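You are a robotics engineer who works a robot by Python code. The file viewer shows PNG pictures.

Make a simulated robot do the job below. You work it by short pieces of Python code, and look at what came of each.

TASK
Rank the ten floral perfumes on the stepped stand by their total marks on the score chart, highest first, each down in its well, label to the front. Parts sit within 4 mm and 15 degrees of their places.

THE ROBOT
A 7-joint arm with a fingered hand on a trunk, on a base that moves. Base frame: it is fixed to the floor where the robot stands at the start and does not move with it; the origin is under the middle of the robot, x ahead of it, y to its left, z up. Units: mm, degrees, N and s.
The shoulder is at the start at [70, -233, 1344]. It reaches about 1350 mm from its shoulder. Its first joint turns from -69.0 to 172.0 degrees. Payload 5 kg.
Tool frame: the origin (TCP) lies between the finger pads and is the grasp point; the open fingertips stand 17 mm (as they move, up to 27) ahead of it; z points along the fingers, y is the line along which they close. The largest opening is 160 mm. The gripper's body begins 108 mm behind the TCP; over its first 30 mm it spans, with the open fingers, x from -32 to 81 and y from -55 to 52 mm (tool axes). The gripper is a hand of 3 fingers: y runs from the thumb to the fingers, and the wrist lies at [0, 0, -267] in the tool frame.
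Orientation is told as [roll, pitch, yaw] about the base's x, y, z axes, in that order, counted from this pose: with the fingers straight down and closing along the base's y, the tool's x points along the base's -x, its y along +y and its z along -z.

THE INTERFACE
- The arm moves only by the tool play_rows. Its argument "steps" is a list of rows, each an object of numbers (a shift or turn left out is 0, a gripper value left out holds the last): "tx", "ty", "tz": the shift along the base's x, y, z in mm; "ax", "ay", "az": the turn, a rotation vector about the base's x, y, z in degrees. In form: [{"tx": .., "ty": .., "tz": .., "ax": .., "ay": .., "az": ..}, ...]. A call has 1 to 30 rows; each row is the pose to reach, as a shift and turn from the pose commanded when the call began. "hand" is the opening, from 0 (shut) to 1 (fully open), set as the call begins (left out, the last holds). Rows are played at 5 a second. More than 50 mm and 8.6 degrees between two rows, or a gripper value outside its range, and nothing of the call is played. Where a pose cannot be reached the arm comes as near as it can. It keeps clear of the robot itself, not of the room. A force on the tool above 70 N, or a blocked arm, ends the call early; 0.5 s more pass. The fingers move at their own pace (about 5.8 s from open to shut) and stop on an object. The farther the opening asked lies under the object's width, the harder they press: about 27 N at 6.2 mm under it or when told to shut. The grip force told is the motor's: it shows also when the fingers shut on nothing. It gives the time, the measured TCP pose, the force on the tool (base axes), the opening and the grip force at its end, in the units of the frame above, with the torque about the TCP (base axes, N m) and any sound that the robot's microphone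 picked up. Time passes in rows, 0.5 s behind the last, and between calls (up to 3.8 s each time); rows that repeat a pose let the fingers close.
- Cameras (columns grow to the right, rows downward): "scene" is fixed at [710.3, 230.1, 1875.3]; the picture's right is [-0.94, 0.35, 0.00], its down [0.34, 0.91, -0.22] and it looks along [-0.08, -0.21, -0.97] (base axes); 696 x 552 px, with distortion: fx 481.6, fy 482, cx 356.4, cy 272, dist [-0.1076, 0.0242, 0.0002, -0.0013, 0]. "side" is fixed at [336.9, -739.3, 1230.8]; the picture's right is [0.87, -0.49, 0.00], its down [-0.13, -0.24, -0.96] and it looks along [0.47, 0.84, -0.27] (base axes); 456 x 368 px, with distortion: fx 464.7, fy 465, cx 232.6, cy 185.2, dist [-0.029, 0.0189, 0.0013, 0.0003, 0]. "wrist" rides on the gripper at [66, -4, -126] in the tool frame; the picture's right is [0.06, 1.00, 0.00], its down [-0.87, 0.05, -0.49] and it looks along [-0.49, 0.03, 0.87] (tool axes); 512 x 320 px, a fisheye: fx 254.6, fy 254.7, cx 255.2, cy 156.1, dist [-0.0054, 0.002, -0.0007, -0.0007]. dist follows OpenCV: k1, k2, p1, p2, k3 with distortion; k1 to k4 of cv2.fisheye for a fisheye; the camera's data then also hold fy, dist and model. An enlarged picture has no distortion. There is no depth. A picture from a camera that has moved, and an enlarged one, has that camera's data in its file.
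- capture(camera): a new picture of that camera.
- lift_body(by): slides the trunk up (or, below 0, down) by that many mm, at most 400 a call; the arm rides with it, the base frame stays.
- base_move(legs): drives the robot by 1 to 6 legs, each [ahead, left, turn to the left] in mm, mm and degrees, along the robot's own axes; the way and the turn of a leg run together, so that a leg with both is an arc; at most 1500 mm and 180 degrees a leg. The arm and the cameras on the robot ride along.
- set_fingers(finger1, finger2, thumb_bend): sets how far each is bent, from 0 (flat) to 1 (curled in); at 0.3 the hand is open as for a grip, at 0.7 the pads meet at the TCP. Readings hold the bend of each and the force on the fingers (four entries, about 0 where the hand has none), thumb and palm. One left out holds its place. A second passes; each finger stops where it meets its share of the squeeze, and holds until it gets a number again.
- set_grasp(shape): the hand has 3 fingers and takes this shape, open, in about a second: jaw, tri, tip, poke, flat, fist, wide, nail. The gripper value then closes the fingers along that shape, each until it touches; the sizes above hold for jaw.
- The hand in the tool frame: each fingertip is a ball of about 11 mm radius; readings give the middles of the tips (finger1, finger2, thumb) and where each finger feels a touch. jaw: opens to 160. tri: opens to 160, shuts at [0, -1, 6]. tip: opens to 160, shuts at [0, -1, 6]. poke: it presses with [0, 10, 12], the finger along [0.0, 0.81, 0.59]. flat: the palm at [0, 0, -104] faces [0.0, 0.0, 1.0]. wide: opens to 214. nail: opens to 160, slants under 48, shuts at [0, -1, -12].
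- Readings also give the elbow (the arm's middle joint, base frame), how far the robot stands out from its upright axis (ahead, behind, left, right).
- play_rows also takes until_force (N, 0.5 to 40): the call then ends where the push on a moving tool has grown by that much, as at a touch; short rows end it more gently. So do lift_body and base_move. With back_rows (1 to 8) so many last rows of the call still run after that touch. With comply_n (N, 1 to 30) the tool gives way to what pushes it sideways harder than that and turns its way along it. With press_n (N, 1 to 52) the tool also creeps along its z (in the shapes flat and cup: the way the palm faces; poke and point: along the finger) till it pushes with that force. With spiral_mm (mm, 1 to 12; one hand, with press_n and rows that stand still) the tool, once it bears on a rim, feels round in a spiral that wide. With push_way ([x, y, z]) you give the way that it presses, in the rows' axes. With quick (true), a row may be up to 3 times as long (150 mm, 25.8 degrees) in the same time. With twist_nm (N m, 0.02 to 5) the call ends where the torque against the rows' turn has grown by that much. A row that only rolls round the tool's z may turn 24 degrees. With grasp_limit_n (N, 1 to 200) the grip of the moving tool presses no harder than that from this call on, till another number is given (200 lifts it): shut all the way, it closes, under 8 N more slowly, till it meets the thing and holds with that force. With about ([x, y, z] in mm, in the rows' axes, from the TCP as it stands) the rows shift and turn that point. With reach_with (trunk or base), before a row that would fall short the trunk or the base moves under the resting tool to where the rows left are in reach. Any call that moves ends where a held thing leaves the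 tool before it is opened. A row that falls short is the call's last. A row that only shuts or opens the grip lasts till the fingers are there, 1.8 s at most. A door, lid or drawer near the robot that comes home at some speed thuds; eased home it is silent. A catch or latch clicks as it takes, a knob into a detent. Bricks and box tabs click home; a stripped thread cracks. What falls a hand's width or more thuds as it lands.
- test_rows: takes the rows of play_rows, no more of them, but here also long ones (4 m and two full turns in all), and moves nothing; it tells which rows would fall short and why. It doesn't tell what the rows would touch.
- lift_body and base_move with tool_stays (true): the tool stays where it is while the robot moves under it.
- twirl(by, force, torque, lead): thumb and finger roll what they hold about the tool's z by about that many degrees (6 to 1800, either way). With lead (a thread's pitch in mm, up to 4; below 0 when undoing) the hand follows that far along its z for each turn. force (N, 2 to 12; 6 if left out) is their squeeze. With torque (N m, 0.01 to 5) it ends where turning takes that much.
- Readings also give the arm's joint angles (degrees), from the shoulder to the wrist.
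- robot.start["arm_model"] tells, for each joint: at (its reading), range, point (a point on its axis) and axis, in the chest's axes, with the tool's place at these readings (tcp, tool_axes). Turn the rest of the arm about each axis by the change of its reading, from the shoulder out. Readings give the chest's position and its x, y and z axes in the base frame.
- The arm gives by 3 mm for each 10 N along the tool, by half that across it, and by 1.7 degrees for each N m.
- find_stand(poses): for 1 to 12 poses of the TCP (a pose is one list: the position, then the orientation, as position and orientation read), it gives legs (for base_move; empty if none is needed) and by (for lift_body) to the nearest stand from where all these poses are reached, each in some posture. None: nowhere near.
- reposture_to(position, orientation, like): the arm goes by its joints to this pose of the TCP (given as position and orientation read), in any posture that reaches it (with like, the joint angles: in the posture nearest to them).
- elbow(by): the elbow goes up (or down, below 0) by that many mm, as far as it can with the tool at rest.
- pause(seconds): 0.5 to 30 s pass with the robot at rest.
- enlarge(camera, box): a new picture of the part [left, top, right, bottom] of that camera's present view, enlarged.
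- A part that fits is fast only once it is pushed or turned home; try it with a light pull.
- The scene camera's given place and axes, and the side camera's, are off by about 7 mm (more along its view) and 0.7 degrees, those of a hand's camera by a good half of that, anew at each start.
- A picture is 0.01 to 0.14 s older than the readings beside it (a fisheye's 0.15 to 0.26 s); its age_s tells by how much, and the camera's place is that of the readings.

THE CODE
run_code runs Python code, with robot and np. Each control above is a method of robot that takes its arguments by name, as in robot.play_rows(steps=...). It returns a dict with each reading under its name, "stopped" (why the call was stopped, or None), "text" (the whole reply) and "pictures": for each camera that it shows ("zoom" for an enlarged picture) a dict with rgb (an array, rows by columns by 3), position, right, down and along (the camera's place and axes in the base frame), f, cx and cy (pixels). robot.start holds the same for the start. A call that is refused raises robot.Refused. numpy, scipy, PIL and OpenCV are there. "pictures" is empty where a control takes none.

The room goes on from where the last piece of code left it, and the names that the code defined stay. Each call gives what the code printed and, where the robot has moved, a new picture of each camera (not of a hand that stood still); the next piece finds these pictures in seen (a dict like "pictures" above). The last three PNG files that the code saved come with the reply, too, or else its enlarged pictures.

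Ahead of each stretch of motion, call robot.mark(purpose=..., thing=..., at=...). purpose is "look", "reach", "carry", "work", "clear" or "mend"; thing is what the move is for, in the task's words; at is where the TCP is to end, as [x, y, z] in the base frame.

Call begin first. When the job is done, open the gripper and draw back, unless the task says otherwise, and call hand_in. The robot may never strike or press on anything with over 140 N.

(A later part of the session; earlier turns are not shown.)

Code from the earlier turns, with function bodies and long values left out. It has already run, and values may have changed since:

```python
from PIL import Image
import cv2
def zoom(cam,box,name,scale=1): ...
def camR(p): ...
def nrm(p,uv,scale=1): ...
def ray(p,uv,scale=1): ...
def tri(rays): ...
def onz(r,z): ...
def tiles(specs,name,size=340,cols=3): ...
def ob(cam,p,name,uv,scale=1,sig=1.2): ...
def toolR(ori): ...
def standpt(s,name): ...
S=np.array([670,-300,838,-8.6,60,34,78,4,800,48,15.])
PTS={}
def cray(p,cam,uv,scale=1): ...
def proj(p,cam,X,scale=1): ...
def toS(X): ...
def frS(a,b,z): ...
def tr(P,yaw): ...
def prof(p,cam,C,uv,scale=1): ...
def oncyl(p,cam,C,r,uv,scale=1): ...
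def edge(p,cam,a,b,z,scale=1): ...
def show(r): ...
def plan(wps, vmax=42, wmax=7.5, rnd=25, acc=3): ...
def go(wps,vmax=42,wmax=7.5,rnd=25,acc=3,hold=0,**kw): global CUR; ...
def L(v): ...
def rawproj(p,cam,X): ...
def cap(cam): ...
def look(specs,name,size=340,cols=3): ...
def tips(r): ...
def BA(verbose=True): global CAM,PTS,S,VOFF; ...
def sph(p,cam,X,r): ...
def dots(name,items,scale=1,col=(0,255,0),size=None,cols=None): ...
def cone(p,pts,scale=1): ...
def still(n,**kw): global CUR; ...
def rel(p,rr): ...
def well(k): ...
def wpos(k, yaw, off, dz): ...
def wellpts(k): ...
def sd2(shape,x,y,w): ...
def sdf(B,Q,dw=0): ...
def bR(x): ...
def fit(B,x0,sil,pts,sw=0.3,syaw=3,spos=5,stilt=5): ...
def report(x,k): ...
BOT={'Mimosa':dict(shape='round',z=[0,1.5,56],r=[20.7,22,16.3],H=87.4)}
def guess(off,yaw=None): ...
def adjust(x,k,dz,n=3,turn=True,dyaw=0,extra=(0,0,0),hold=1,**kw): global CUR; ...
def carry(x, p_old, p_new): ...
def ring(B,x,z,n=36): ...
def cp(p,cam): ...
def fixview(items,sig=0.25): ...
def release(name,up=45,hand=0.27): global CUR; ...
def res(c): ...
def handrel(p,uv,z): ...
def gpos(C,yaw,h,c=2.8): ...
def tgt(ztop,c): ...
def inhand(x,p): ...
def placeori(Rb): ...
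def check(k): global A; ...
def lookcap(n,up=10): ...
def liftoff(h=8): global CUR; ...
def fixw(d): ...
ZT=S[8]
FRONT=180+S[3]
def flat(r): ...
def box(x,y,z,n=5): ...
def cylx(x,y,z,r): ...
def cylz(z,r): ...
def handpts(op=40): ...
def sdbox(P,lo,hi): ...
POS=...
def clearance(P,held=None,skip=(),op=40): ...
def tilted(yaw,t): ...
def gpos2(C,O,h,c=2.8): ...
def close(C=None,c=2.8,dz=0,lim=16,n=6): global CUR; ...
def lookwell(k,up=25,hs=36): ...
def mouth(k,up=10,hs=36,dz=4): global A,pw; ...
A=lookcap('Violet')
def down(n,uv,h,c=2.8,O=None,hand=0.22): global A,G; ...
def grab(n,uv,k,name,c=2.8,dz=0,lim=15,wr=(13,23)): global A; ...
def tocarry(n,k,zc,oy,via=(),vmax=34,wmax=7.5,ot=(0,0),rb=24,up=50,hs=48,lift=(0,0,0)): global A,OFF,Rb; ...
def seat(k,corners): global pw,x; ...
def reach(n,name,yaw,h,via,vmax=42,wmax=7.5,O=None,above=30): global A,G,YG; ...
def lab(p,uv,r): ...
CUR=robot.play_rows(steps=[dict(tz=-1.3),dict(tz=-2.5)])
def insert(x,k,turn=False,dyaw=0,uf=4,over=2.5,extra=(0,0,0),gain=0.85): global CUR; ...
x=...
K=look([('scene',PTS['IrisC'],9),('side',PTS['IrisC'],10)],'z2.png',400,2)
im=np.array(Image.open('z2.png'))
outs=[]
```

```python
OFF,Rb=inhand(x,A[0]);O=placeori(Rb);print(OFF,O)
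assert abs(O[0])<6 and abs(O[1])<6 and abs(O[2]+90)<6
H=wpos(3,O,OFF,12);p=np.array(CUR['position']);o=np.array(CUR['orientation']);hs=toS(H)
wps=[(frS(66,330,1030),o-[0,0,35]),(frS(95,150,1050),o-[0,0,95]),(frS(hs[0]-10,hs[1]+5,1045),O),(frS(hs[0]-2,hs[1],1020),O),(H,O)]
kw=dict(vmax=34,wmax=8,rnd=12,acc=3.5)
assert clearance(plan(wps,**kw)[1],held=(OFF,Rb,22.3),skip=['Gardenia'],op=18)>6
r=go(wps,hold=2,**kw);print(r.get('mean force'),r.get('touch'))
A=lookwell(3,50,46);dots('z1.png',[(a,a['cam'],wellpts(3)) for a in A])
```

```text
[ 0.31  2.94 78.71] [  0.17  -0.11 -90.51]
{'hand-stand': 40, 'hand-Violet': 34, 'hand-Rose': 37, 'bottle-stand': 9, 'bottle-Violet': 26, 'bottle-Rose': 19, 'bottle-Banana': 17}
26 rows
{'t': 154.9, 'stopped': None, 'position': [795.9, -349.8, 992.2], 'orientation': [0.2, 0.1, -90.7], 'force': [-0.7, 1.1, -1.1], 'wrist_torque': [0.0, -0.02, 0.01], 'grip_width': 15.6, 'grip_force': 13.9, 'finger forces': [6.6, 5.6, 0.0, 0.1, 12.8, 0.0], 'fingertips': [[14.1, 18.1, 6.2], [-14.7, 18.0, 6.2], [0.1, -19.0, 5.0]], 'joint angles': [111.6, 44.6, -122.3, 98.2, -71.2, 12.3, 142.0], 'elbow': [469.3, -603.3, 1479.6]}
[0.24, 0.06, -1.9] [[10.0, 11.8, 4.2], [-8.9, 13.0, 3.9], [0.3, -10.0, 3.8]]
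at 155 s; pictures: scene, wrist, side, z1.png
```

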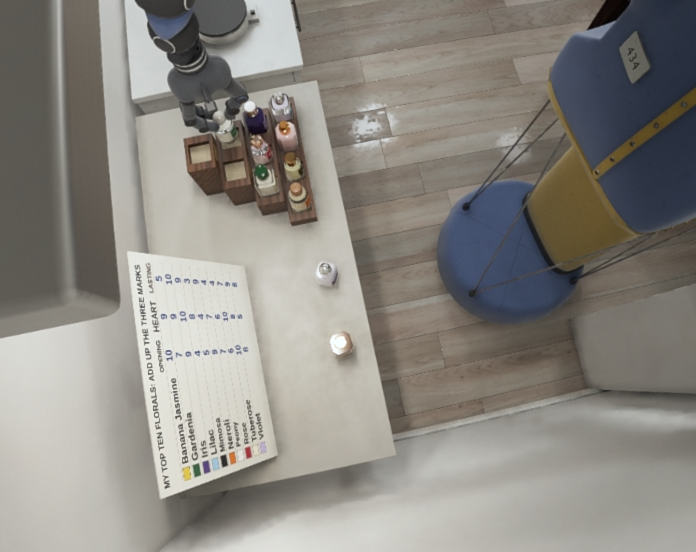

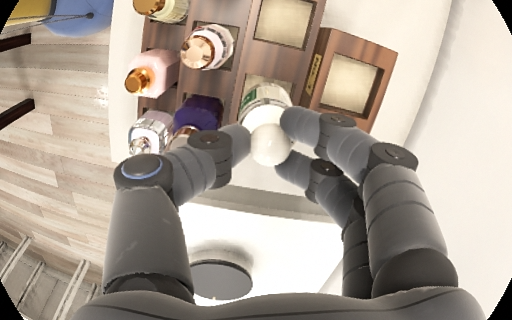

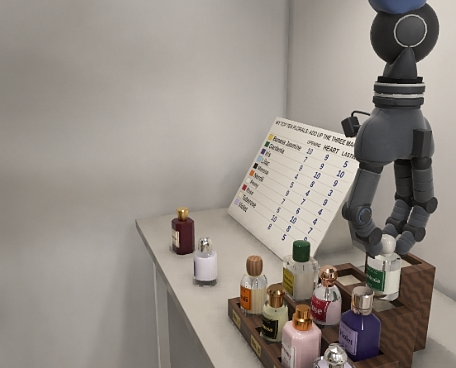

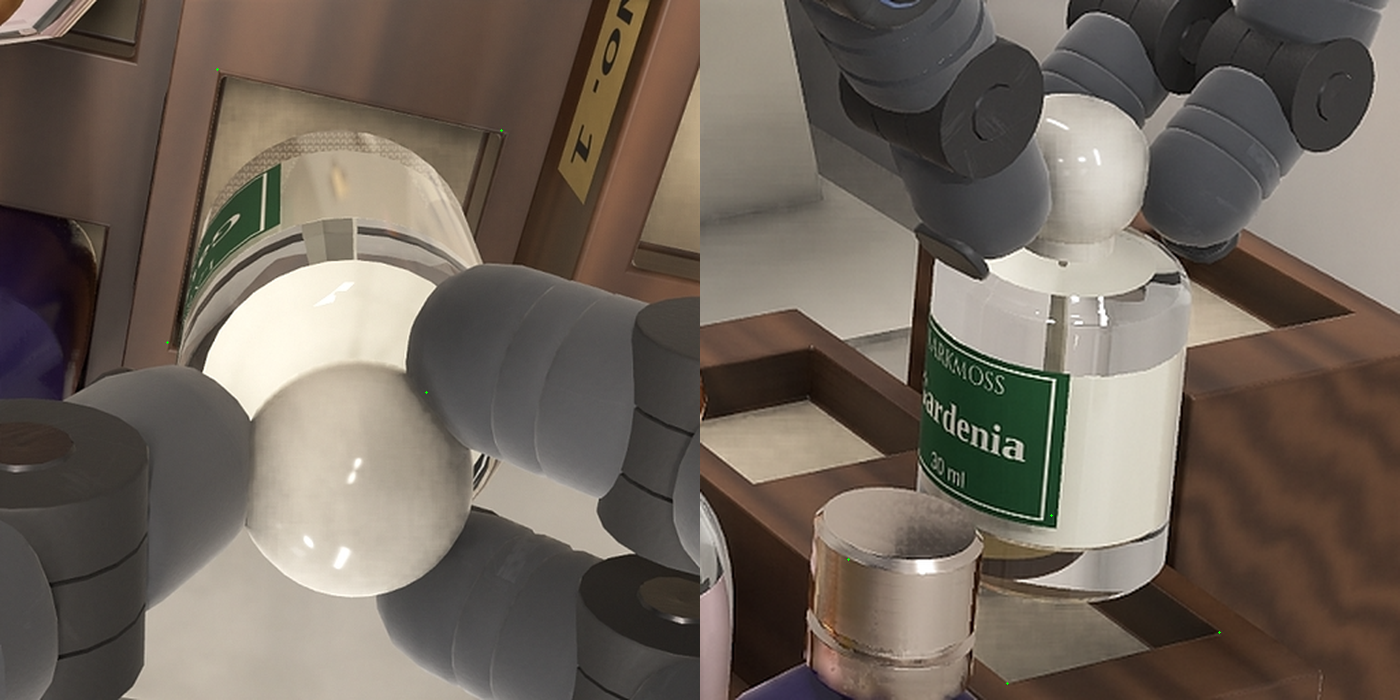

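```python
fixw({'w3FL':(221,71),'w3BL':(504,132),'w3FR':(169,347),'w5BR':(135,61),'w1FR':(632,267)})
x=fit(BOT['Gardenia'],guess(OFF),[(A[0],[(215,195),(250,158),(290,138),(338,130),(385,139),(425,162),(453,195),(480,258),(178,350)]),(A[1],[(932,280),(916,480),(1000,590),(1060,601),(1120,597),(1155,580),(1167,555),(1192,305)])],[(A[0],(0,0,75.2),(356,479)),(A[1],(0,0,75.2),(1071,170))])
report(x,3);print('edges',lab(A[0],(280,163),22.2),lab(A[1],(1069,373),22.2),lab(A[1],(1056,528),22.2))
assert np.linalg.norm((x[:3]-well(3))[:2])<7
mouth(3,15,34)
```

```text
view fix [-0.36 -0.36  0.52  0.07 -0.04  0.01]
pose [ 799.2  -350.03  912.42    0.03   -0.46  171.3     0.05] sd [0.15 0.14 0.21 0.19 0.19 3.   0.09]
res mm [ 0.11  0.07 -0.05  0.02 -0.03 -0.01 -0.07 -0.13  0.01  0.06  0.12 -0.64 -0.51 -0.23  0.24  0.16  0.11] [ 0.04 -0.08  0.04 -0.57  0.69  0.04]
base rel. well (a,b,z): [-0.05 -0.72 10.83] tilt [ 0.03 -0.46] yaw err -5.968558980384842e-13
edges (-55.7, 15.3) (56.2, 45.6) (56.7, 15.5)
{'t': 155.9, 'stopped': None, 'position': [797.1, -348.4, 984.2], 'orientation': [0.2, 0.1, -90.7], 'force': [-0.3, 0.3, -1.0], 'wrist_torque': [0.0, 0.01, -0.04], 'grip_width': 15.6, 'grip_force': 14.2, 'finger forces': [6.7, 5.6, 0.0, 0.0, 12.8, 0.0], 'fingertips': [[14.1, 18.1, 6.2], [-14.7, 18.0, 6.2], [0.1, -19.0, 5.0]], 'joint angles': [110.9, 44.5, -122.2, 98.0, -70.8, 11.9, 142.0], 'elbow': [469.6, -603.2, 1476.5]}
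base rel. well (a,b,z): [0.94 0.79 4.22] tilt [-0.08 -0.55] yaw err -0.004497555602654302
at 156 s; pictures: scene, wrist, side, z1.png
```

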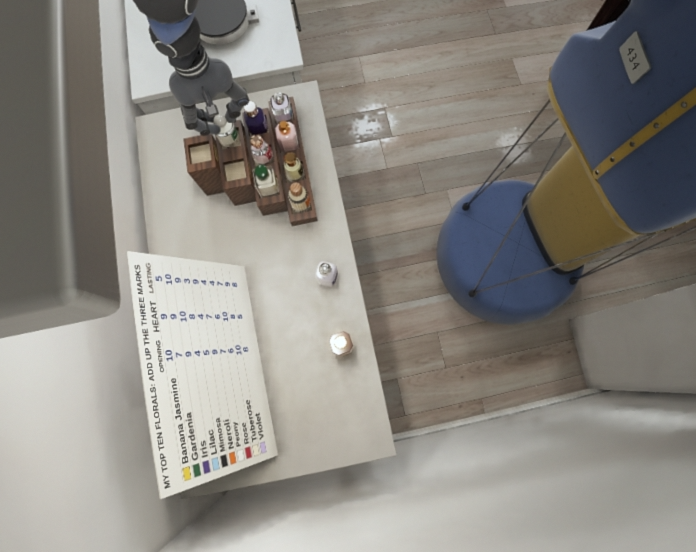

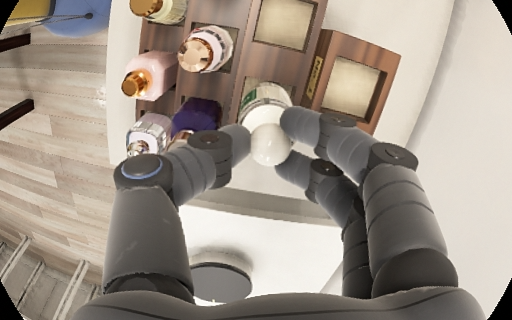

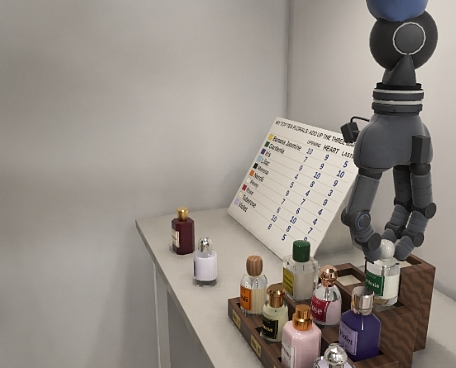

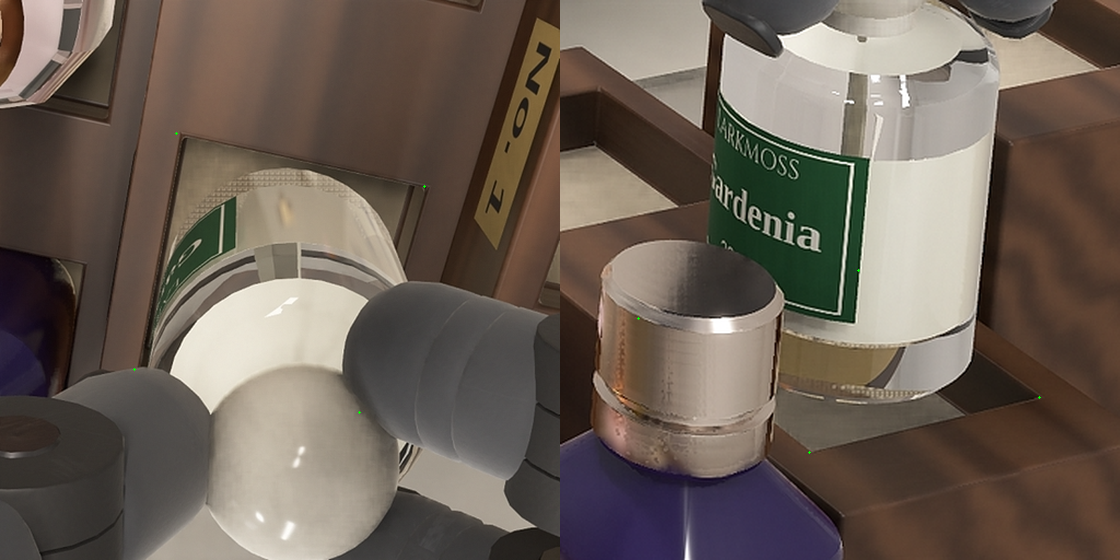

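```python
seat(3,{'w3FL':(182,135),'w3BL':(426,187),'w5BR':(109,122),'w6BL':(85,263)})
POS['Gardenia']=well(3)-[0,0,S[10]]
release('Gardenia',up=48,hand=0.25)
reach('Tuberose','Tuberose',-40,87,lambda G,p:[(p+[-12,70,4],-84),(G+[4,-40,85],-42)],above=33,vmax=40)
```

```text
view fix [-0.42  0.17 -0.97 -0.02 -0.06 -0.08]
base rel. well (a,b,z): [0.18 0.92 5.15] tilt [-0.1  -0.46] yaw err 0.040215801002972285
{'t': 158.1, 'stopped': "stopped in row 8: the force on the tool changed by as much as was asked; the commanded pose now lies on the row's line, as far along as the tool got", 'position': [796.2, -349.2, 970.1], 'orientation': [0.2, 0.1, -90.7], 'force': [1.0, 0.4, -0.5], 'wrist_torque': [-0.01, 0.0, 0.01], 'grip_width': 16.0, 'grip_force': 13.7, 'finger forces': [7.4, 6.3, 0.1, 0.1, 13.3, 0.0], 'fingertips': [[14.1, 18.1, 6.2], [-14.7, 18.0, 6.2], [0.1, -19.0, 5.0]], 'joint angles': [109.7, 44.5, -122.0, 97.9, -70.2, 11.0, 142.0], 'elbow': [475.2, -605.8, 1466.6]}
base rel. well (a,b,z): [  1.19   0.76 -11.23] tilt [-0.04 -0.46] yaw err -0.01375894079507134
{'t': 161.0, 'stopped': None, 'position': [797.0, -350.0, 1018.3], 'orientation': [0.2, 0.1, -90.6], 'force': [-0.2, 0.1, 0.2], 'wrist_torque': [-0.04, 0.0, -0.01], 'grip_width': 39.0, 'grip_force': 0.0, 'finger forces': [0.0, 0.0, 0.1, 0.0, 0.0, 0.0], 'fingertips': [[14.9, 29.8, 5.7], [-14.5, 30.4, 5.9], [-0.3, -31.5, 4.8]], 'joint angles': [112.9, 44.7, -121.0, 98.2, -73.3, 13.4, 141.7], 'elbow': [466.4, -604.8, 1489.7]}
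{'hand-Gardenia': 16, 'hand-Banana': 40}
18 rows
{'t': 164.8, 'stopped': None, 'position': [720.7, 157.3, 929.5], 'orientation': [-0.2, -0.1, -40.1], 'force': [0.6, 0.6, -0.3], 'wrist_torque': [0.05, 0.03, -0.01], 'grip_width': 39.0, 'grip_force': 0.1, 'finger forces': [0.1, 0.0, 0.0, 0.0, 0.1, 0.0], 'fingertips': [[14.9, 29.8, 5.7], [-14.5, 30.4, 5.9], [-0.3, -31.5, 4.8]], 'joint angles': [103.1, 2.9, -114.3, 92.9, -65.9, 11.7, 129.9], 'elbow': [622.3, -228.1, 1456.5]}
at 165 s; pictures: scene, wrist, side, z2.png, z1.png
```

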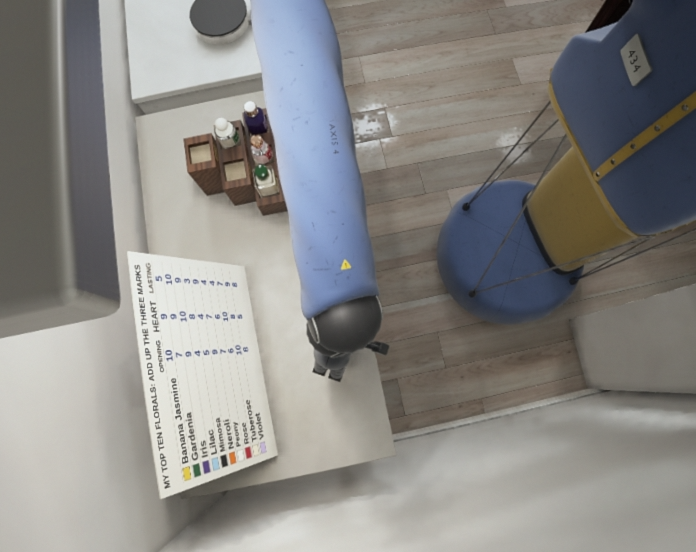

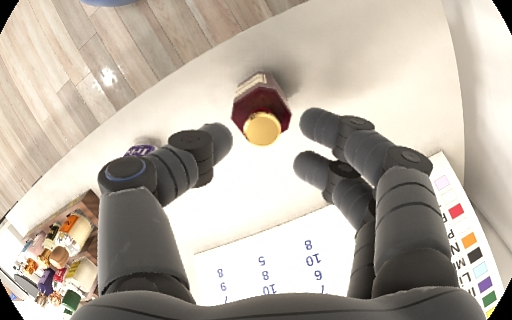

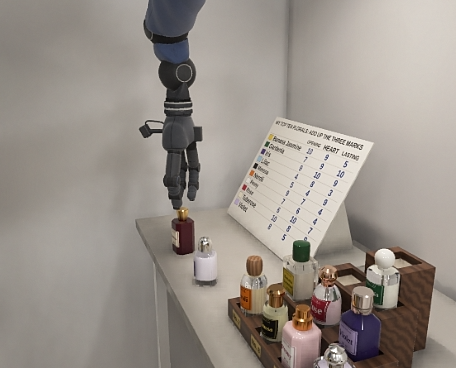

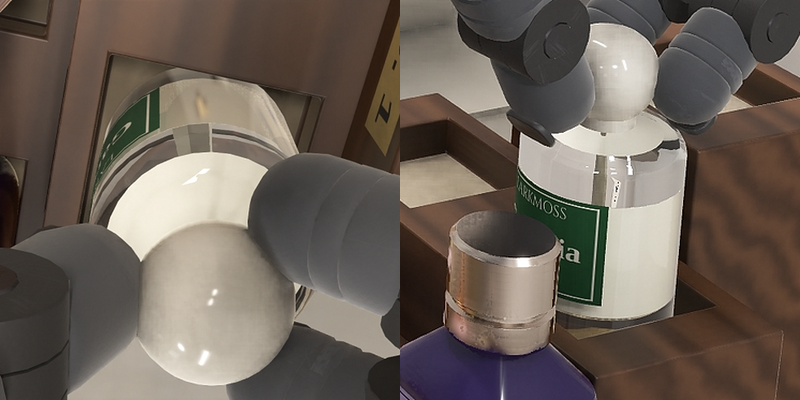

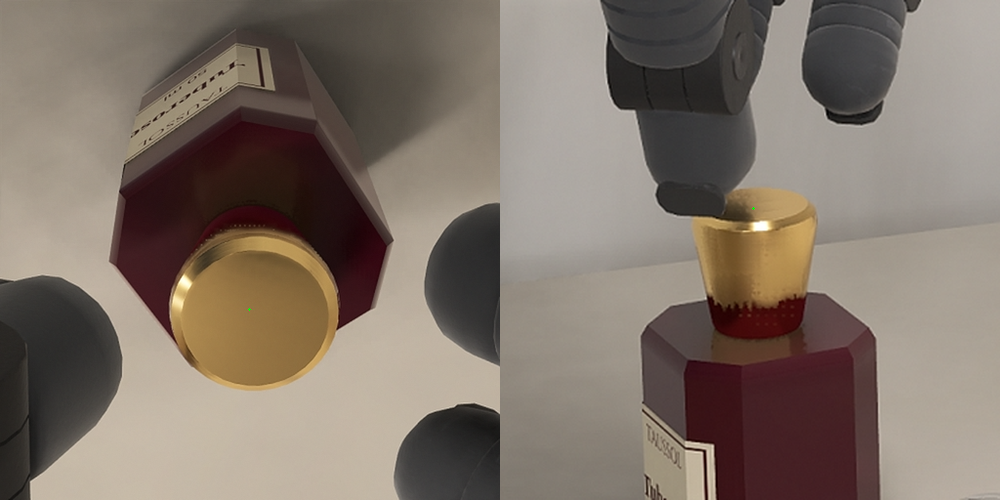

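```python
down('Tuberose',(256,317),87.5,c=3.1)
```

```text
[722.24 154.99 900.32] [722.07 156.43 900.32]
5 rows
{'t': 165.9, 'stopped': None, 'position': [719.4, 151.0, 888.9], 'orientation': [-0.2, -0.1, -40.1], 'force': [-0.1, 0.2, 0.1], 'wrist_torque': [-0.03, 0.02, -0.02], 'grip_width': 36.1, 'grip_force': 0.0, 'finger forces': [0.1, 0.1, 0.0, 0.0, 0.1, 0.0], 'fingertips': [[15.0, 28.7, 6.5], [-14.7, 28.7, 6.0], [-0.5, -29.9, 5.6]], 'joint angles': [100.7, 2.7, -116.3, 92.4, -63.9, 9.5, 129.5], 'elbow': [626.1, -226.4, 1428.1]}
[720.05 153.18 892.9 ] [191.25 255.76]
at 166 s; pictures: scene, wrist, side, z1.png
```

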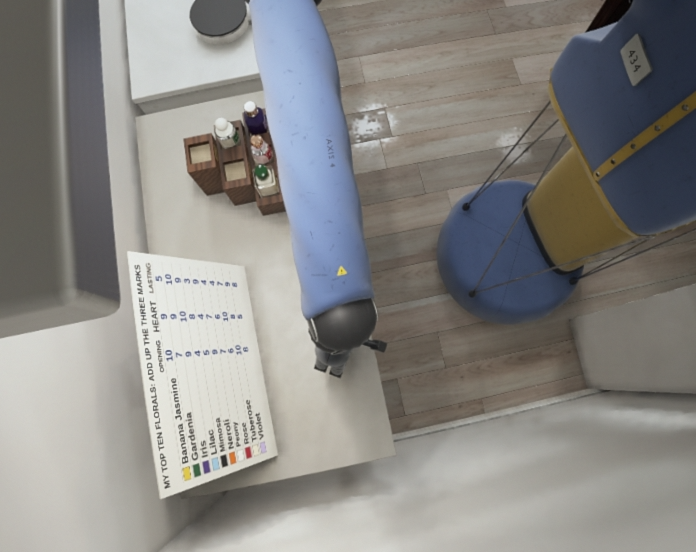

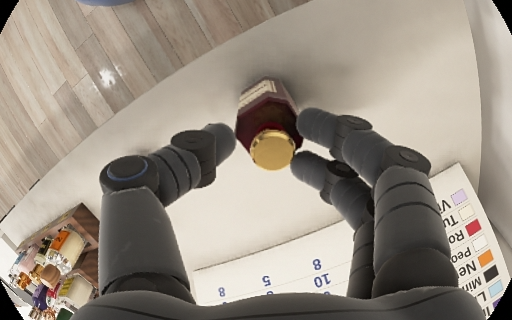

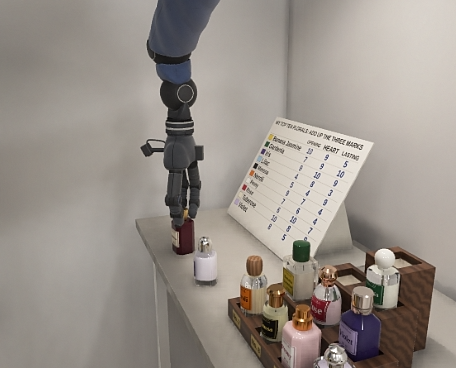

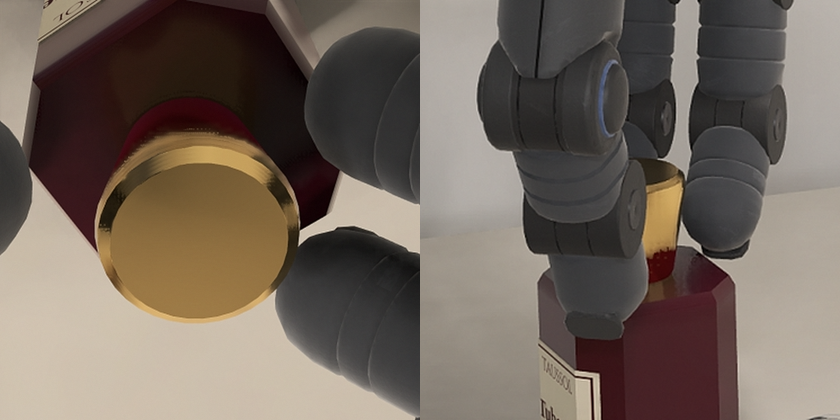

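```python
TP=tips(CUR);dh=prof(A[1],'side',TP[1],(722,212))[1]-(TP[1][2]-ZT);print('seen minus read',dh);rel(A[0],CUR)
Cc=handrel(A[0],(198,241),PTS['Tuberose'][2]-0.7*dh)
d=gpos2(Cc,CUR['orientation'],87.5,3.1)-np.array(CUR['position'])-[0,0,0.7*dh];print(d)
assert np.linalg.norm(d)<6
row=dict(tx=d[0]*.8,ty=d[1]*.8,tz=d[2])
CUR=robot.play_rows(steps=[row]*6,hand=0,grasp_limit_n=15);show(CUR);print(CUR.get('mean force'),CUR.get('touch'))
assert 10<CUR['grip_width']<21 and min(np.array(CUR['finger forces'])[[0,1,4]])>1.2
robot.mark(purpose='carry',thing='Tuberose perfume',at=L(well(2)+[0,0,92-S[10]]))
liftoff();p=np.array(CUR['position'])
A=look([('wrist',p-[0,0,32],60),('side',p-[0,0,45],32)],'z1.png',560,2)
```

```text
seen minus read 0.4764161556782085
[  65.74   -4.09 -127.3 ] [-29.31   0.16  86.51]
[-1.07  1.86  3.68]
{'t': 167.6, 'stopped': None, 'position': [718.6, 152.6, 893.3], 'orientation': [-0.2, -0.1, -40.1], 'force': [0.5, 0.5, 0.5], 'wrist_torque': [0.03, 0.0, -0.02], 'grip_width': 17.0, 'grip_force': 10.8, 'finger forces': [6.2, 1.0, 0.1, 0.1, 7.1, 0.0], 'fingertips': [[15.3, 18.8, 5.6], [-15.3, 20.9, 4.9], [0.3, -14.9, 4.4]], 'joint angles': [100.9, 2.7, -116.1, 92.7, -64.1, 9.5, 129.8], 'elbow': [623.9, -225.5, 1432.9]}
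[-0.24, -0.04, 0.01] [[8.9, 13.9, 6.7], [-9.9, 13.5, 1.7], [-1.4, -7.0, 3.9]]
Traceback (most recent call last):
  File "code74", line 8, in <module>
    assert 10<CUR['grip_width']<21 and min(np.array(CUR['finger forces'])[[0,1,4]])>1.2
           ^^^^^^^^^^^^^^^^^^^^^^^^^^^^^^^^^^^^^^^^^^^^^^^^^^^^^^^^^^^^^^^^^^^^^^^^^^^^
AssertionError
at 168 s; pictures: scene, wrist, side
```

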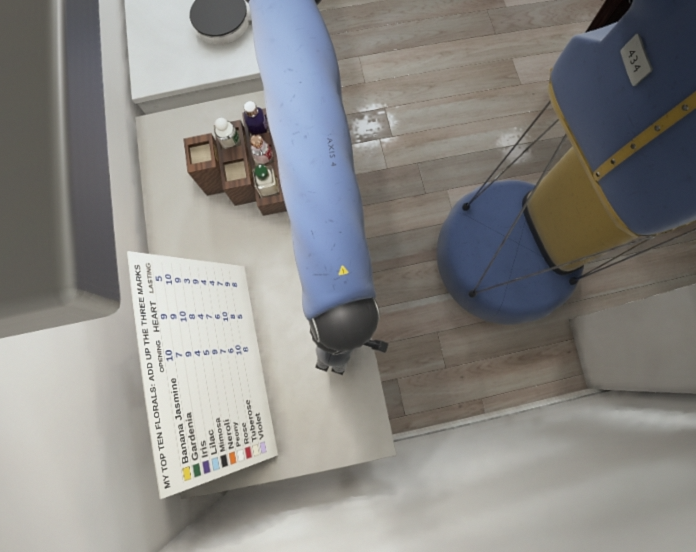

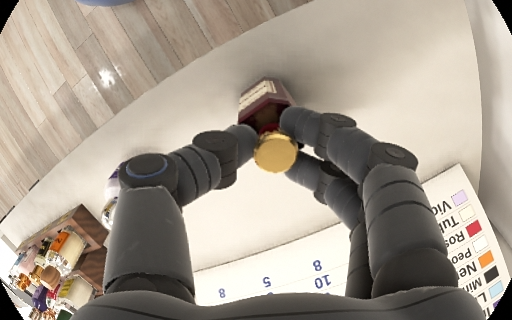

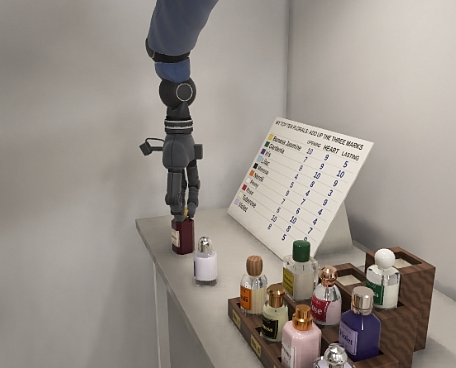

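```python
p=np.array(CUR['position'])
A=look([('wrist',p-[0,0,30],62),('side',p-[0,0,45],32)],'z1.png',560,2)
```

```text
at 168 s; pictures: z1.png
```

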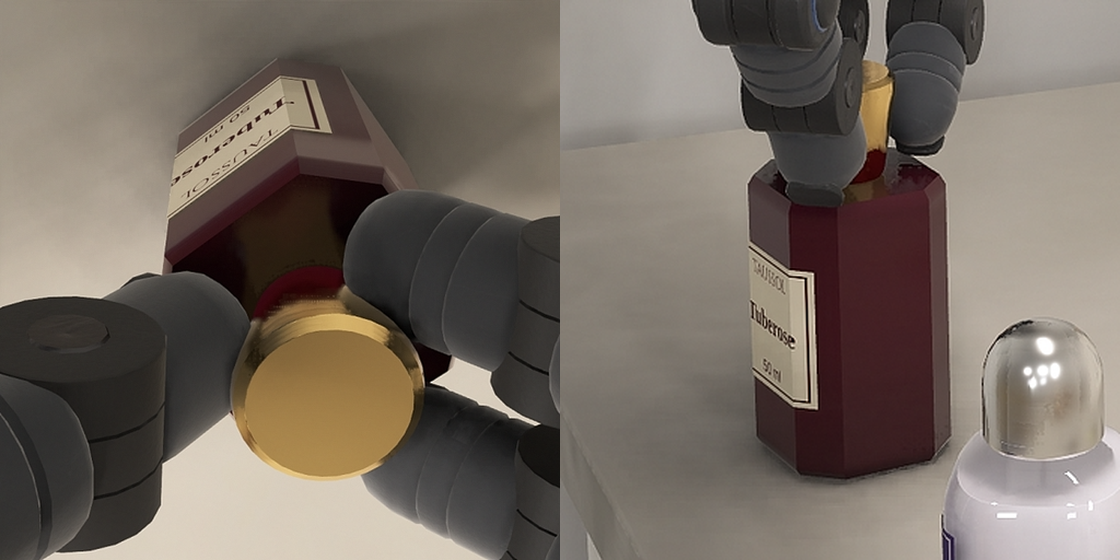

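```python
robot.mark(purpose='carry',thing='Tuberose perfume',at=L(well(2)+[0,0,92-S[10]]))
liftoff();p=np.array(CUR['position'])
A=look([('wrist',p-[0,0,30],62),('side',p-[0,0,45],32)],'z1.png',560,2)
```

```text
{'t': 169.3, 'stopped': None, 'position': [717.6, 154.5, 900.4], 'orientation': [-0.2, -0.1, -40.1], 'force': [-1.2, -0.2, -2.4], 'wrist_torque': [-0.05, 0.06, 0.0], 'grip_width': 13.7, 'grip_force': 15.4, 'finger forces': [7.1, 3.8, 0.0, 0.1, 11.5, 0.0], 'fingertips': [[14.5, 17.4, 6.2], [-14.7, 20.8, 4.7], [0.3, -14.9, 4.4]], 'joint angles': [101.3, 2.9, -115.6, 93.0, -64.6, 9.8, 129.9], 'elbow': [625.0, -229.1, 1438.4]}
None [[9.0, 13.0, 4.7], [-10.2, 13.5, 2.8], [-1.2, -6.3, 3.8]]
at 169 s; pictures: scene, wrist, side, z1.png
```

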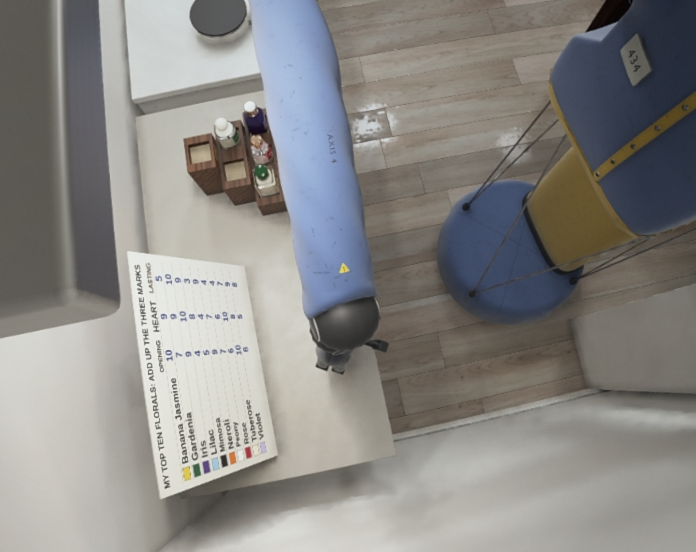

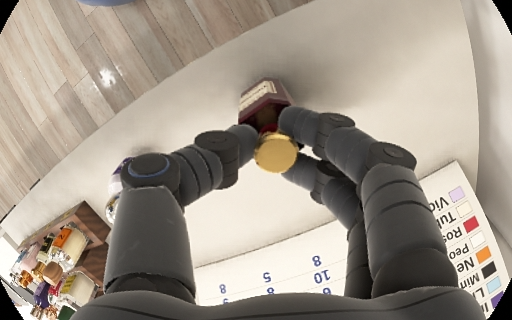

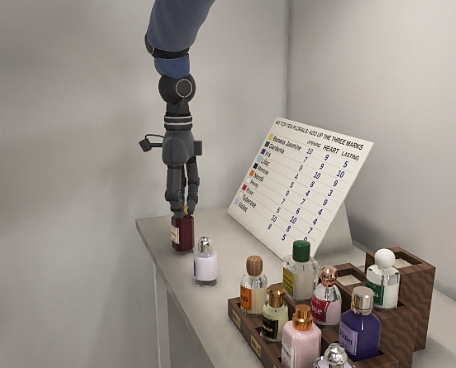

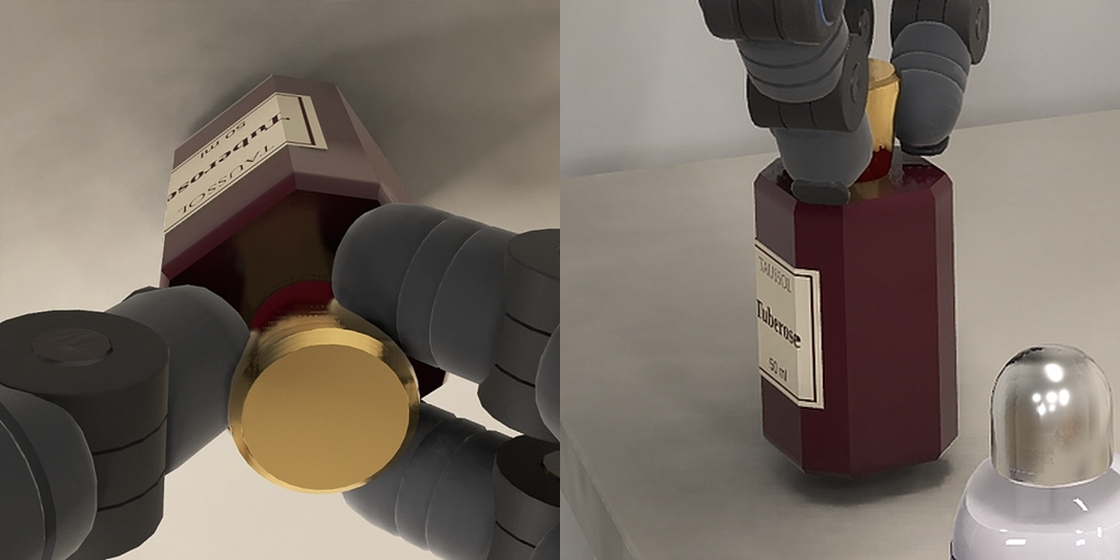

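```python
BOT['Tuberose']=dict(shape=('oct',8.8),z=[0,70.5,72],r=[22,22,20.8],H=100.4)
x=fit(BOT['Tuberose'],np.r_[PTS['Tuberose'][:2],ZT+8,0,0,178.7],[(A[1],[(754,190),(954,190)])],[(A[0],(22,13.2,.8),(174,149)),(A[0],(22,-13.2,.8),(273,73)),(A[0],(13.2,-22,.8),(336,84)),(A[0],(0,0,100.4),(326,416)),(A[1],(22,-13.2,.8),(762,435)),(A[1],(22,13.2,.8),(804,471)),(A[1],(13.2,22,.8),(852,474)),(A[1],(-13.2,22,.8),(940,456))])
OFF,Rb=inhand(x,A[0]);O=placeori(Rb);print(OFF,O)
assert abs(O[0])<7 and abs(O[1])<7 and abs(O[2]+47)<6
H=wpos(2,O,OFF,12);o=np.array(CUR['orientation']);hs=toS(H)
wps=[(frS(-15,435,985),o),(frS(70,200,1060),O),(frS(hs[0]-8,hs[1]+5,1058),O),(frS(hs[0]-2,hs[1],1032),O),(H,O)]
kw=dict(vmax=36,rnd=12,acc=3.5)
assert clearance(plan(wps,**kw)[1],held=(OFF,Rb,23),skip=['Tuberose'],op=18)>6
r=go(wps,hold=2,**kw);print(r.get('mean force'),r.get('touch'))
A=lookwell(2,50,46);dots('z1.png',[(a,a['cam'],wellpts(2)) for a in A])
```

```text
pose [721.75 156.53 808.55  -0.88   0.48 179.84   0.02] sd [0.13 0.2  0.13 0.17 0.14 0.45 0.14]
res mm [ 0.2  -0.15] [ 0.02 -0.37  0.08 -0.41 -0.09 -0.07 -0.02 -0.82  0.04  0.02 -0.09  0.03  0.21  0.21  0.62 -0.24  0.16  0.12  0.09 -0.25 -0.45 -0.11  0.56  1.06]
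[-0.44  4.67 90.78] [  0.83   0.24 -48.61]
{'hand-Gardenia': 28, 'bottle-stand': 8, 'bottle-Gardenia': 31, 'bottle-Rose': 26, 'bottle-Banana': 16}
21 rows
{'t': 173.8, 'stopped': None, 'position': [808.0, -278.2, 1002.5], 'orientation': [1.1, 0.1, -48.2], 'force': [-0.7, 0.2, -2.1], 'wrist_torque': [-0.03, 0.0, 0.01], 'grip_width': 12.8, 'grip_force': 15.5, 'finger forces': [8.1, 4.3, 0.1, 0.0, 13.4, 0.0], 'fingertips': [[14.4, 16.9, 6.4], [-14.7, 20.8, 4.7], [0.3, -14.2, 4.3]], 'joint angles': [113.3, 38.5, -123.9, 98.7, -67.6, 14.4, 106.2], 'elbow': [500.0, -557.4, 1503.9]}
[-0.04, -0.17, -1.94] [[8.8, 12.2, 5.6], [-9.0, 13.6, 2.3], [-1.0, -5.9, 3.6]]
at 174 s; pictures: scene, wrist, side, z1.png
```

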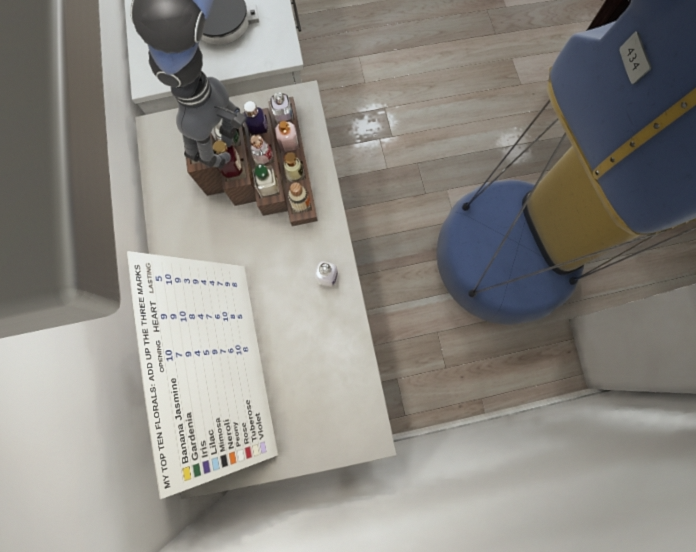

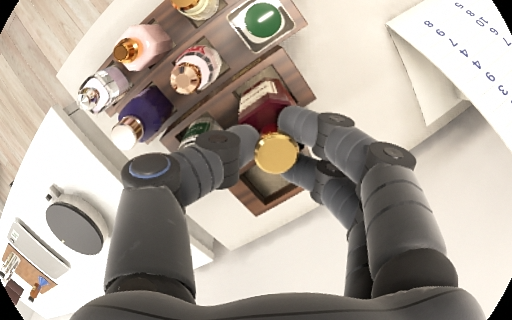

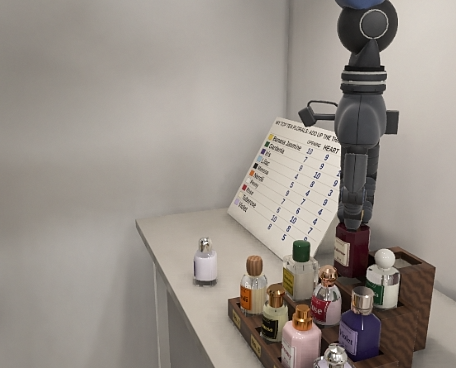

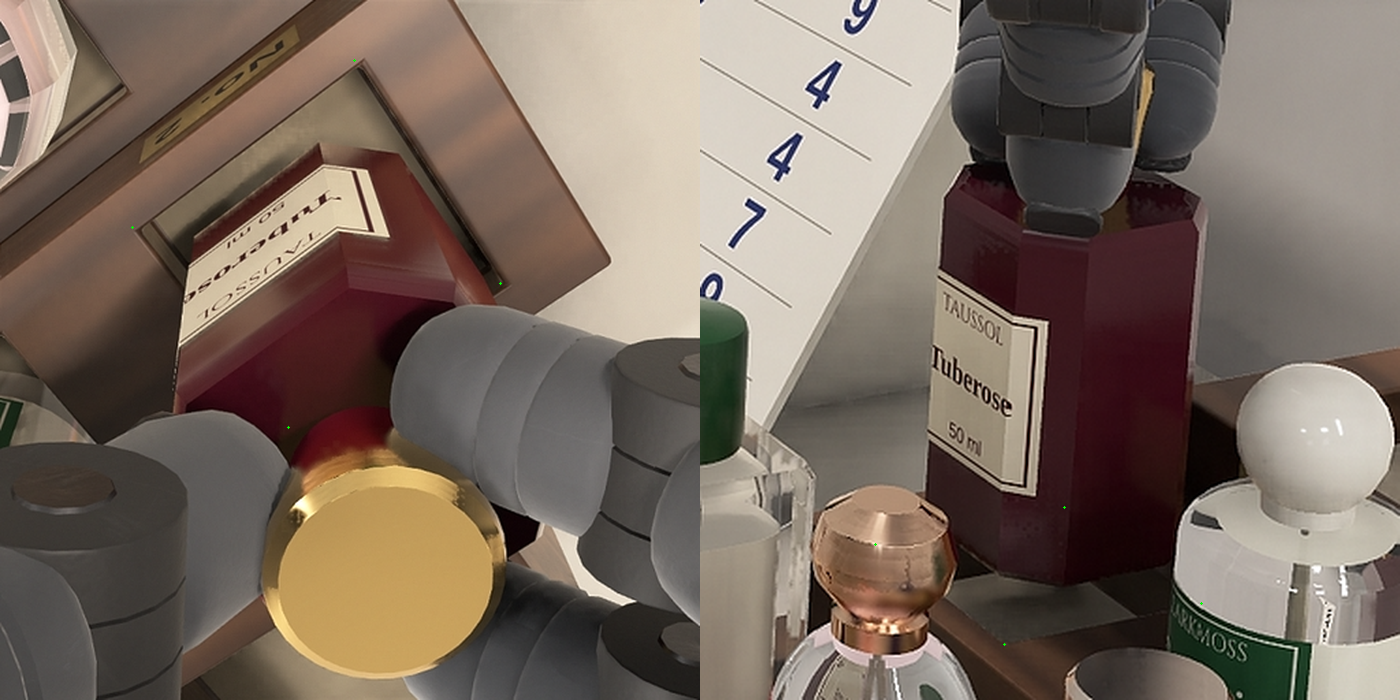

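```python
fixw({'w2FL':(363,61),'w2FR':(136,229),'w2BL':(510,286),'2BL':(611,262),'w5BL':(131,93)})
x=fit(BOT['Tuberose'],guess(OFF),[(A[1],[(944,205),(927,480),(1208,210),(1185,490)])],[(A[0],(22,13.2,.8),(193,236)),(A[0],(22,-13.2,.8),(320,142)),(A[0],(13.2,-22,.8),(399,153)),(A[0],(0,0,100.4),(386,579)),(A[1],(22,13.2,.8),(998,572)),(A[1],(13.2,22,.8),(1066,584))])
report(x,2)
assert np.linalg.norm((x[:3]-well(2))[:2])<7 and abs(x[5]-FRONT)<8
mouth(2,15,34)
```

```text
view fix [-0.64 -0.13  0.29  0.07 -0.1  -0.01]
pose [ 813.79 -274.24  911.87    0.09   -0.64  171.31   -0.23] sd [0.13 0.19 0.18 0.17 0.15 0.4  0.12]
res mm [ 0.09  0.46 -0.23 -0.48] [ 0.13 -0.14  0.05 -0.6  -0.05 -0.11 -0.13 -0.25 -0.01 -0.06 -0.12  0.01  0.09  0.17  0.38 -0.15 -0.06 -0.31]
base rel. well (a,b,z): [ 2.91 -1.29 10.28] tilt [ 0.09 -0.64] yaw err 0.016073535947498385
{'t': 175.1, 'stopped': None, 'position': [804.7, -276.1, 997.7], 'orientation': [1.1, 0.1, -48.2], 'force': [0.2, 0.8, -2.2], 'wrist_torque': [0.01, 0.05, -0.01], 'grip_width': 12.8, 'grip_force': 15.1, 'finger forces': [8.1, 4.3, 0.1, 0.0, 13.4, 0.1], 'fingertips': [[14.4, 16.9, 6.4], [-14.7, 20.8, 4.7], [0.3, -14.2, 4.3]], 'joint angles': [112.7, 38.5, -123.7, 99.0, -67.4, 13.9, 106.7], 'elbow': [500.5, -560.4, 1501.4]}
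base rel. well (a,b,z): [0.51 1.35 2.54] tilt [-0.02 -0.68] yaw err -0.06513631641595907
at 175 s; pictures: scene, wrist, side, z1.png
```

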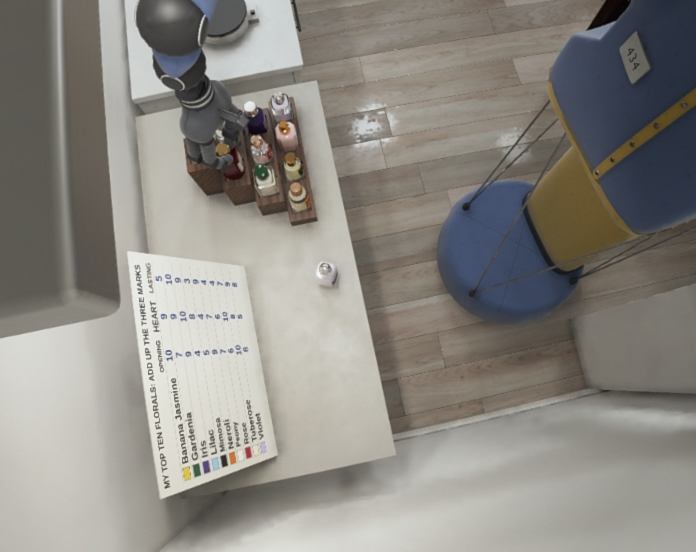

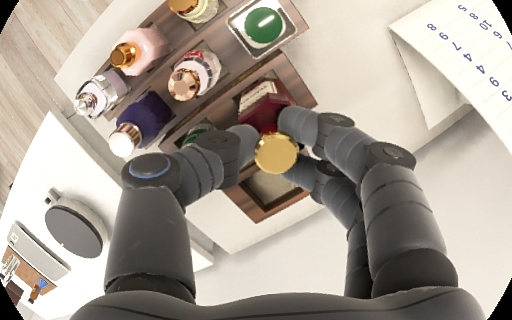

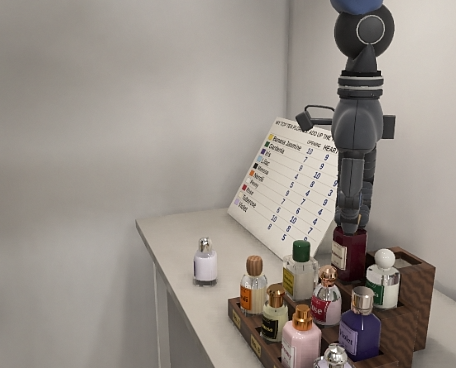

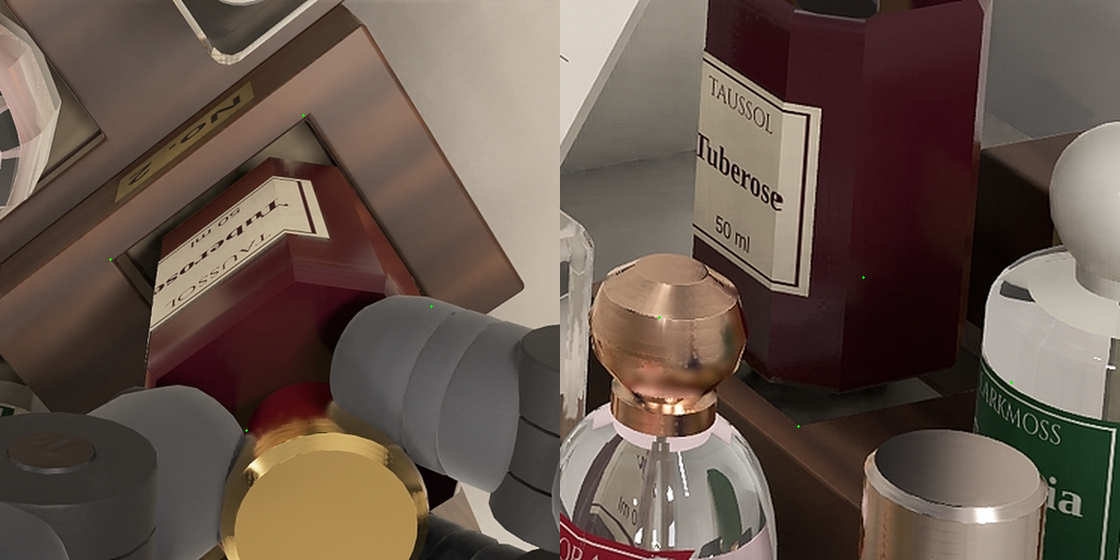

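```python
seat(2,{'w2FL':(307,114),'w2FR':(112,260),'2BL':(524,286),'2FL':(363,25),'w5BL':(107,138)})
POS['Tuberose']=well(2)-[0,0,S[10]]
release('Tuberose',up=46,hand=0.26)
OI=tilted(-32,9)
reach('IrisC','Iris',-32,77.5,lambda G,p:[(p+[-20,60,3],[0,-1,-46]),(G+[4,-20,100],OI)],above=40,vmax=36,O=OI)
```

```text
view fix [-0.45  0.15 -0.78  0.   -0.01 -0.03]
base rel. well (a,b,z): [-0.03  1.08  3.27] tilt [-0.03 -0.66] yaw err -0.041358102880906245
{'t': 177.4, 'stopped': "stopped in row 9: the force on the tool changed by as much as was asked; the commanded pose now lies on the row's line, as far along as the tool got", 'position': [806.3, -274.7, 982.9], 'orientation': [1.1, 0.1, -48.2], 'force': [-0.2, -0.1, 0.0], 'wrist_torque': [-0.03, 0.05, 0.03], 'grip_width': 13.7, 'grip_force': 15.1, 'finger forces': [8.3, 5.0, 0.0, 0.1, 15.0, 0.0], 'fingertips': [[15.4, 17.1, 6.2], [-14.9, 19.7, 4.1], [0.3, -14.9, 4.4]], 'joint angles': [111.5, 38.4, -123.6, 98.7, -66.9, 13.0, 106.5], 'elbow': [504.8, -558.1, 1496.9]}
base rel. well (a,b,z): [ -0.15   1.19 -11.44] tilt [-0.03 -0.59] yaw err 0.028770383799212595
{'t': 180.3, 'stopped': None, 'position': [806.2, -278.0, 1029.3], 'orientation': [1.2, 0.2, -48.3], 'force': [0.0, 0.2, 0.4], 'wrist_torque': [-0.02, 0.01, 0.0], 'grip_width': 41.9, 'grip_force': 0.1, 'finger forces': [0.0, 0.1, 0.1, 0.0, 0.1, 0.0], 'fingertips': [[15.2, 31.7, 6.5], [-15.1, 31.5, 6.1], [0.3, -32.9, 5.5]], 'joint angles': [114.2, 39.1, -122.0, 99.0, -70.0, 15.3, 105.9], 'elbow': [494.9, -559.7, 1515.1]}
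{'hand-Tuberose': 26}
14 rows
{'t': 183.4, 'stopped': None, 'position': [696.9, 1.0, 923.6], 'orientation': [0.1, -8.8, -32.2], 'force': [-0.2, 0.8, 0.0], 'wrist_torque': [-0.01, -0.01, 0.0], 'grip_width': 39.7, 'grip_force': 0.1, 'finger forces': [0.0, 0.0, 0.0, 0.0, 0.0, 0.0], 'fingertips': [[14.6, 30.7, 6.5], [-14.5, 30.6, 5.9], [-0.4, -31.7, 4.6]], 'joint angles': [106.2, 14.7, -119.0, 110.4, -66.8, -1.0, 125.3], 'elbow': [608.9, -345.1, 1481.0]}
at 183 s; pictures: scene, wrist, side, z2.png, z1.png
```

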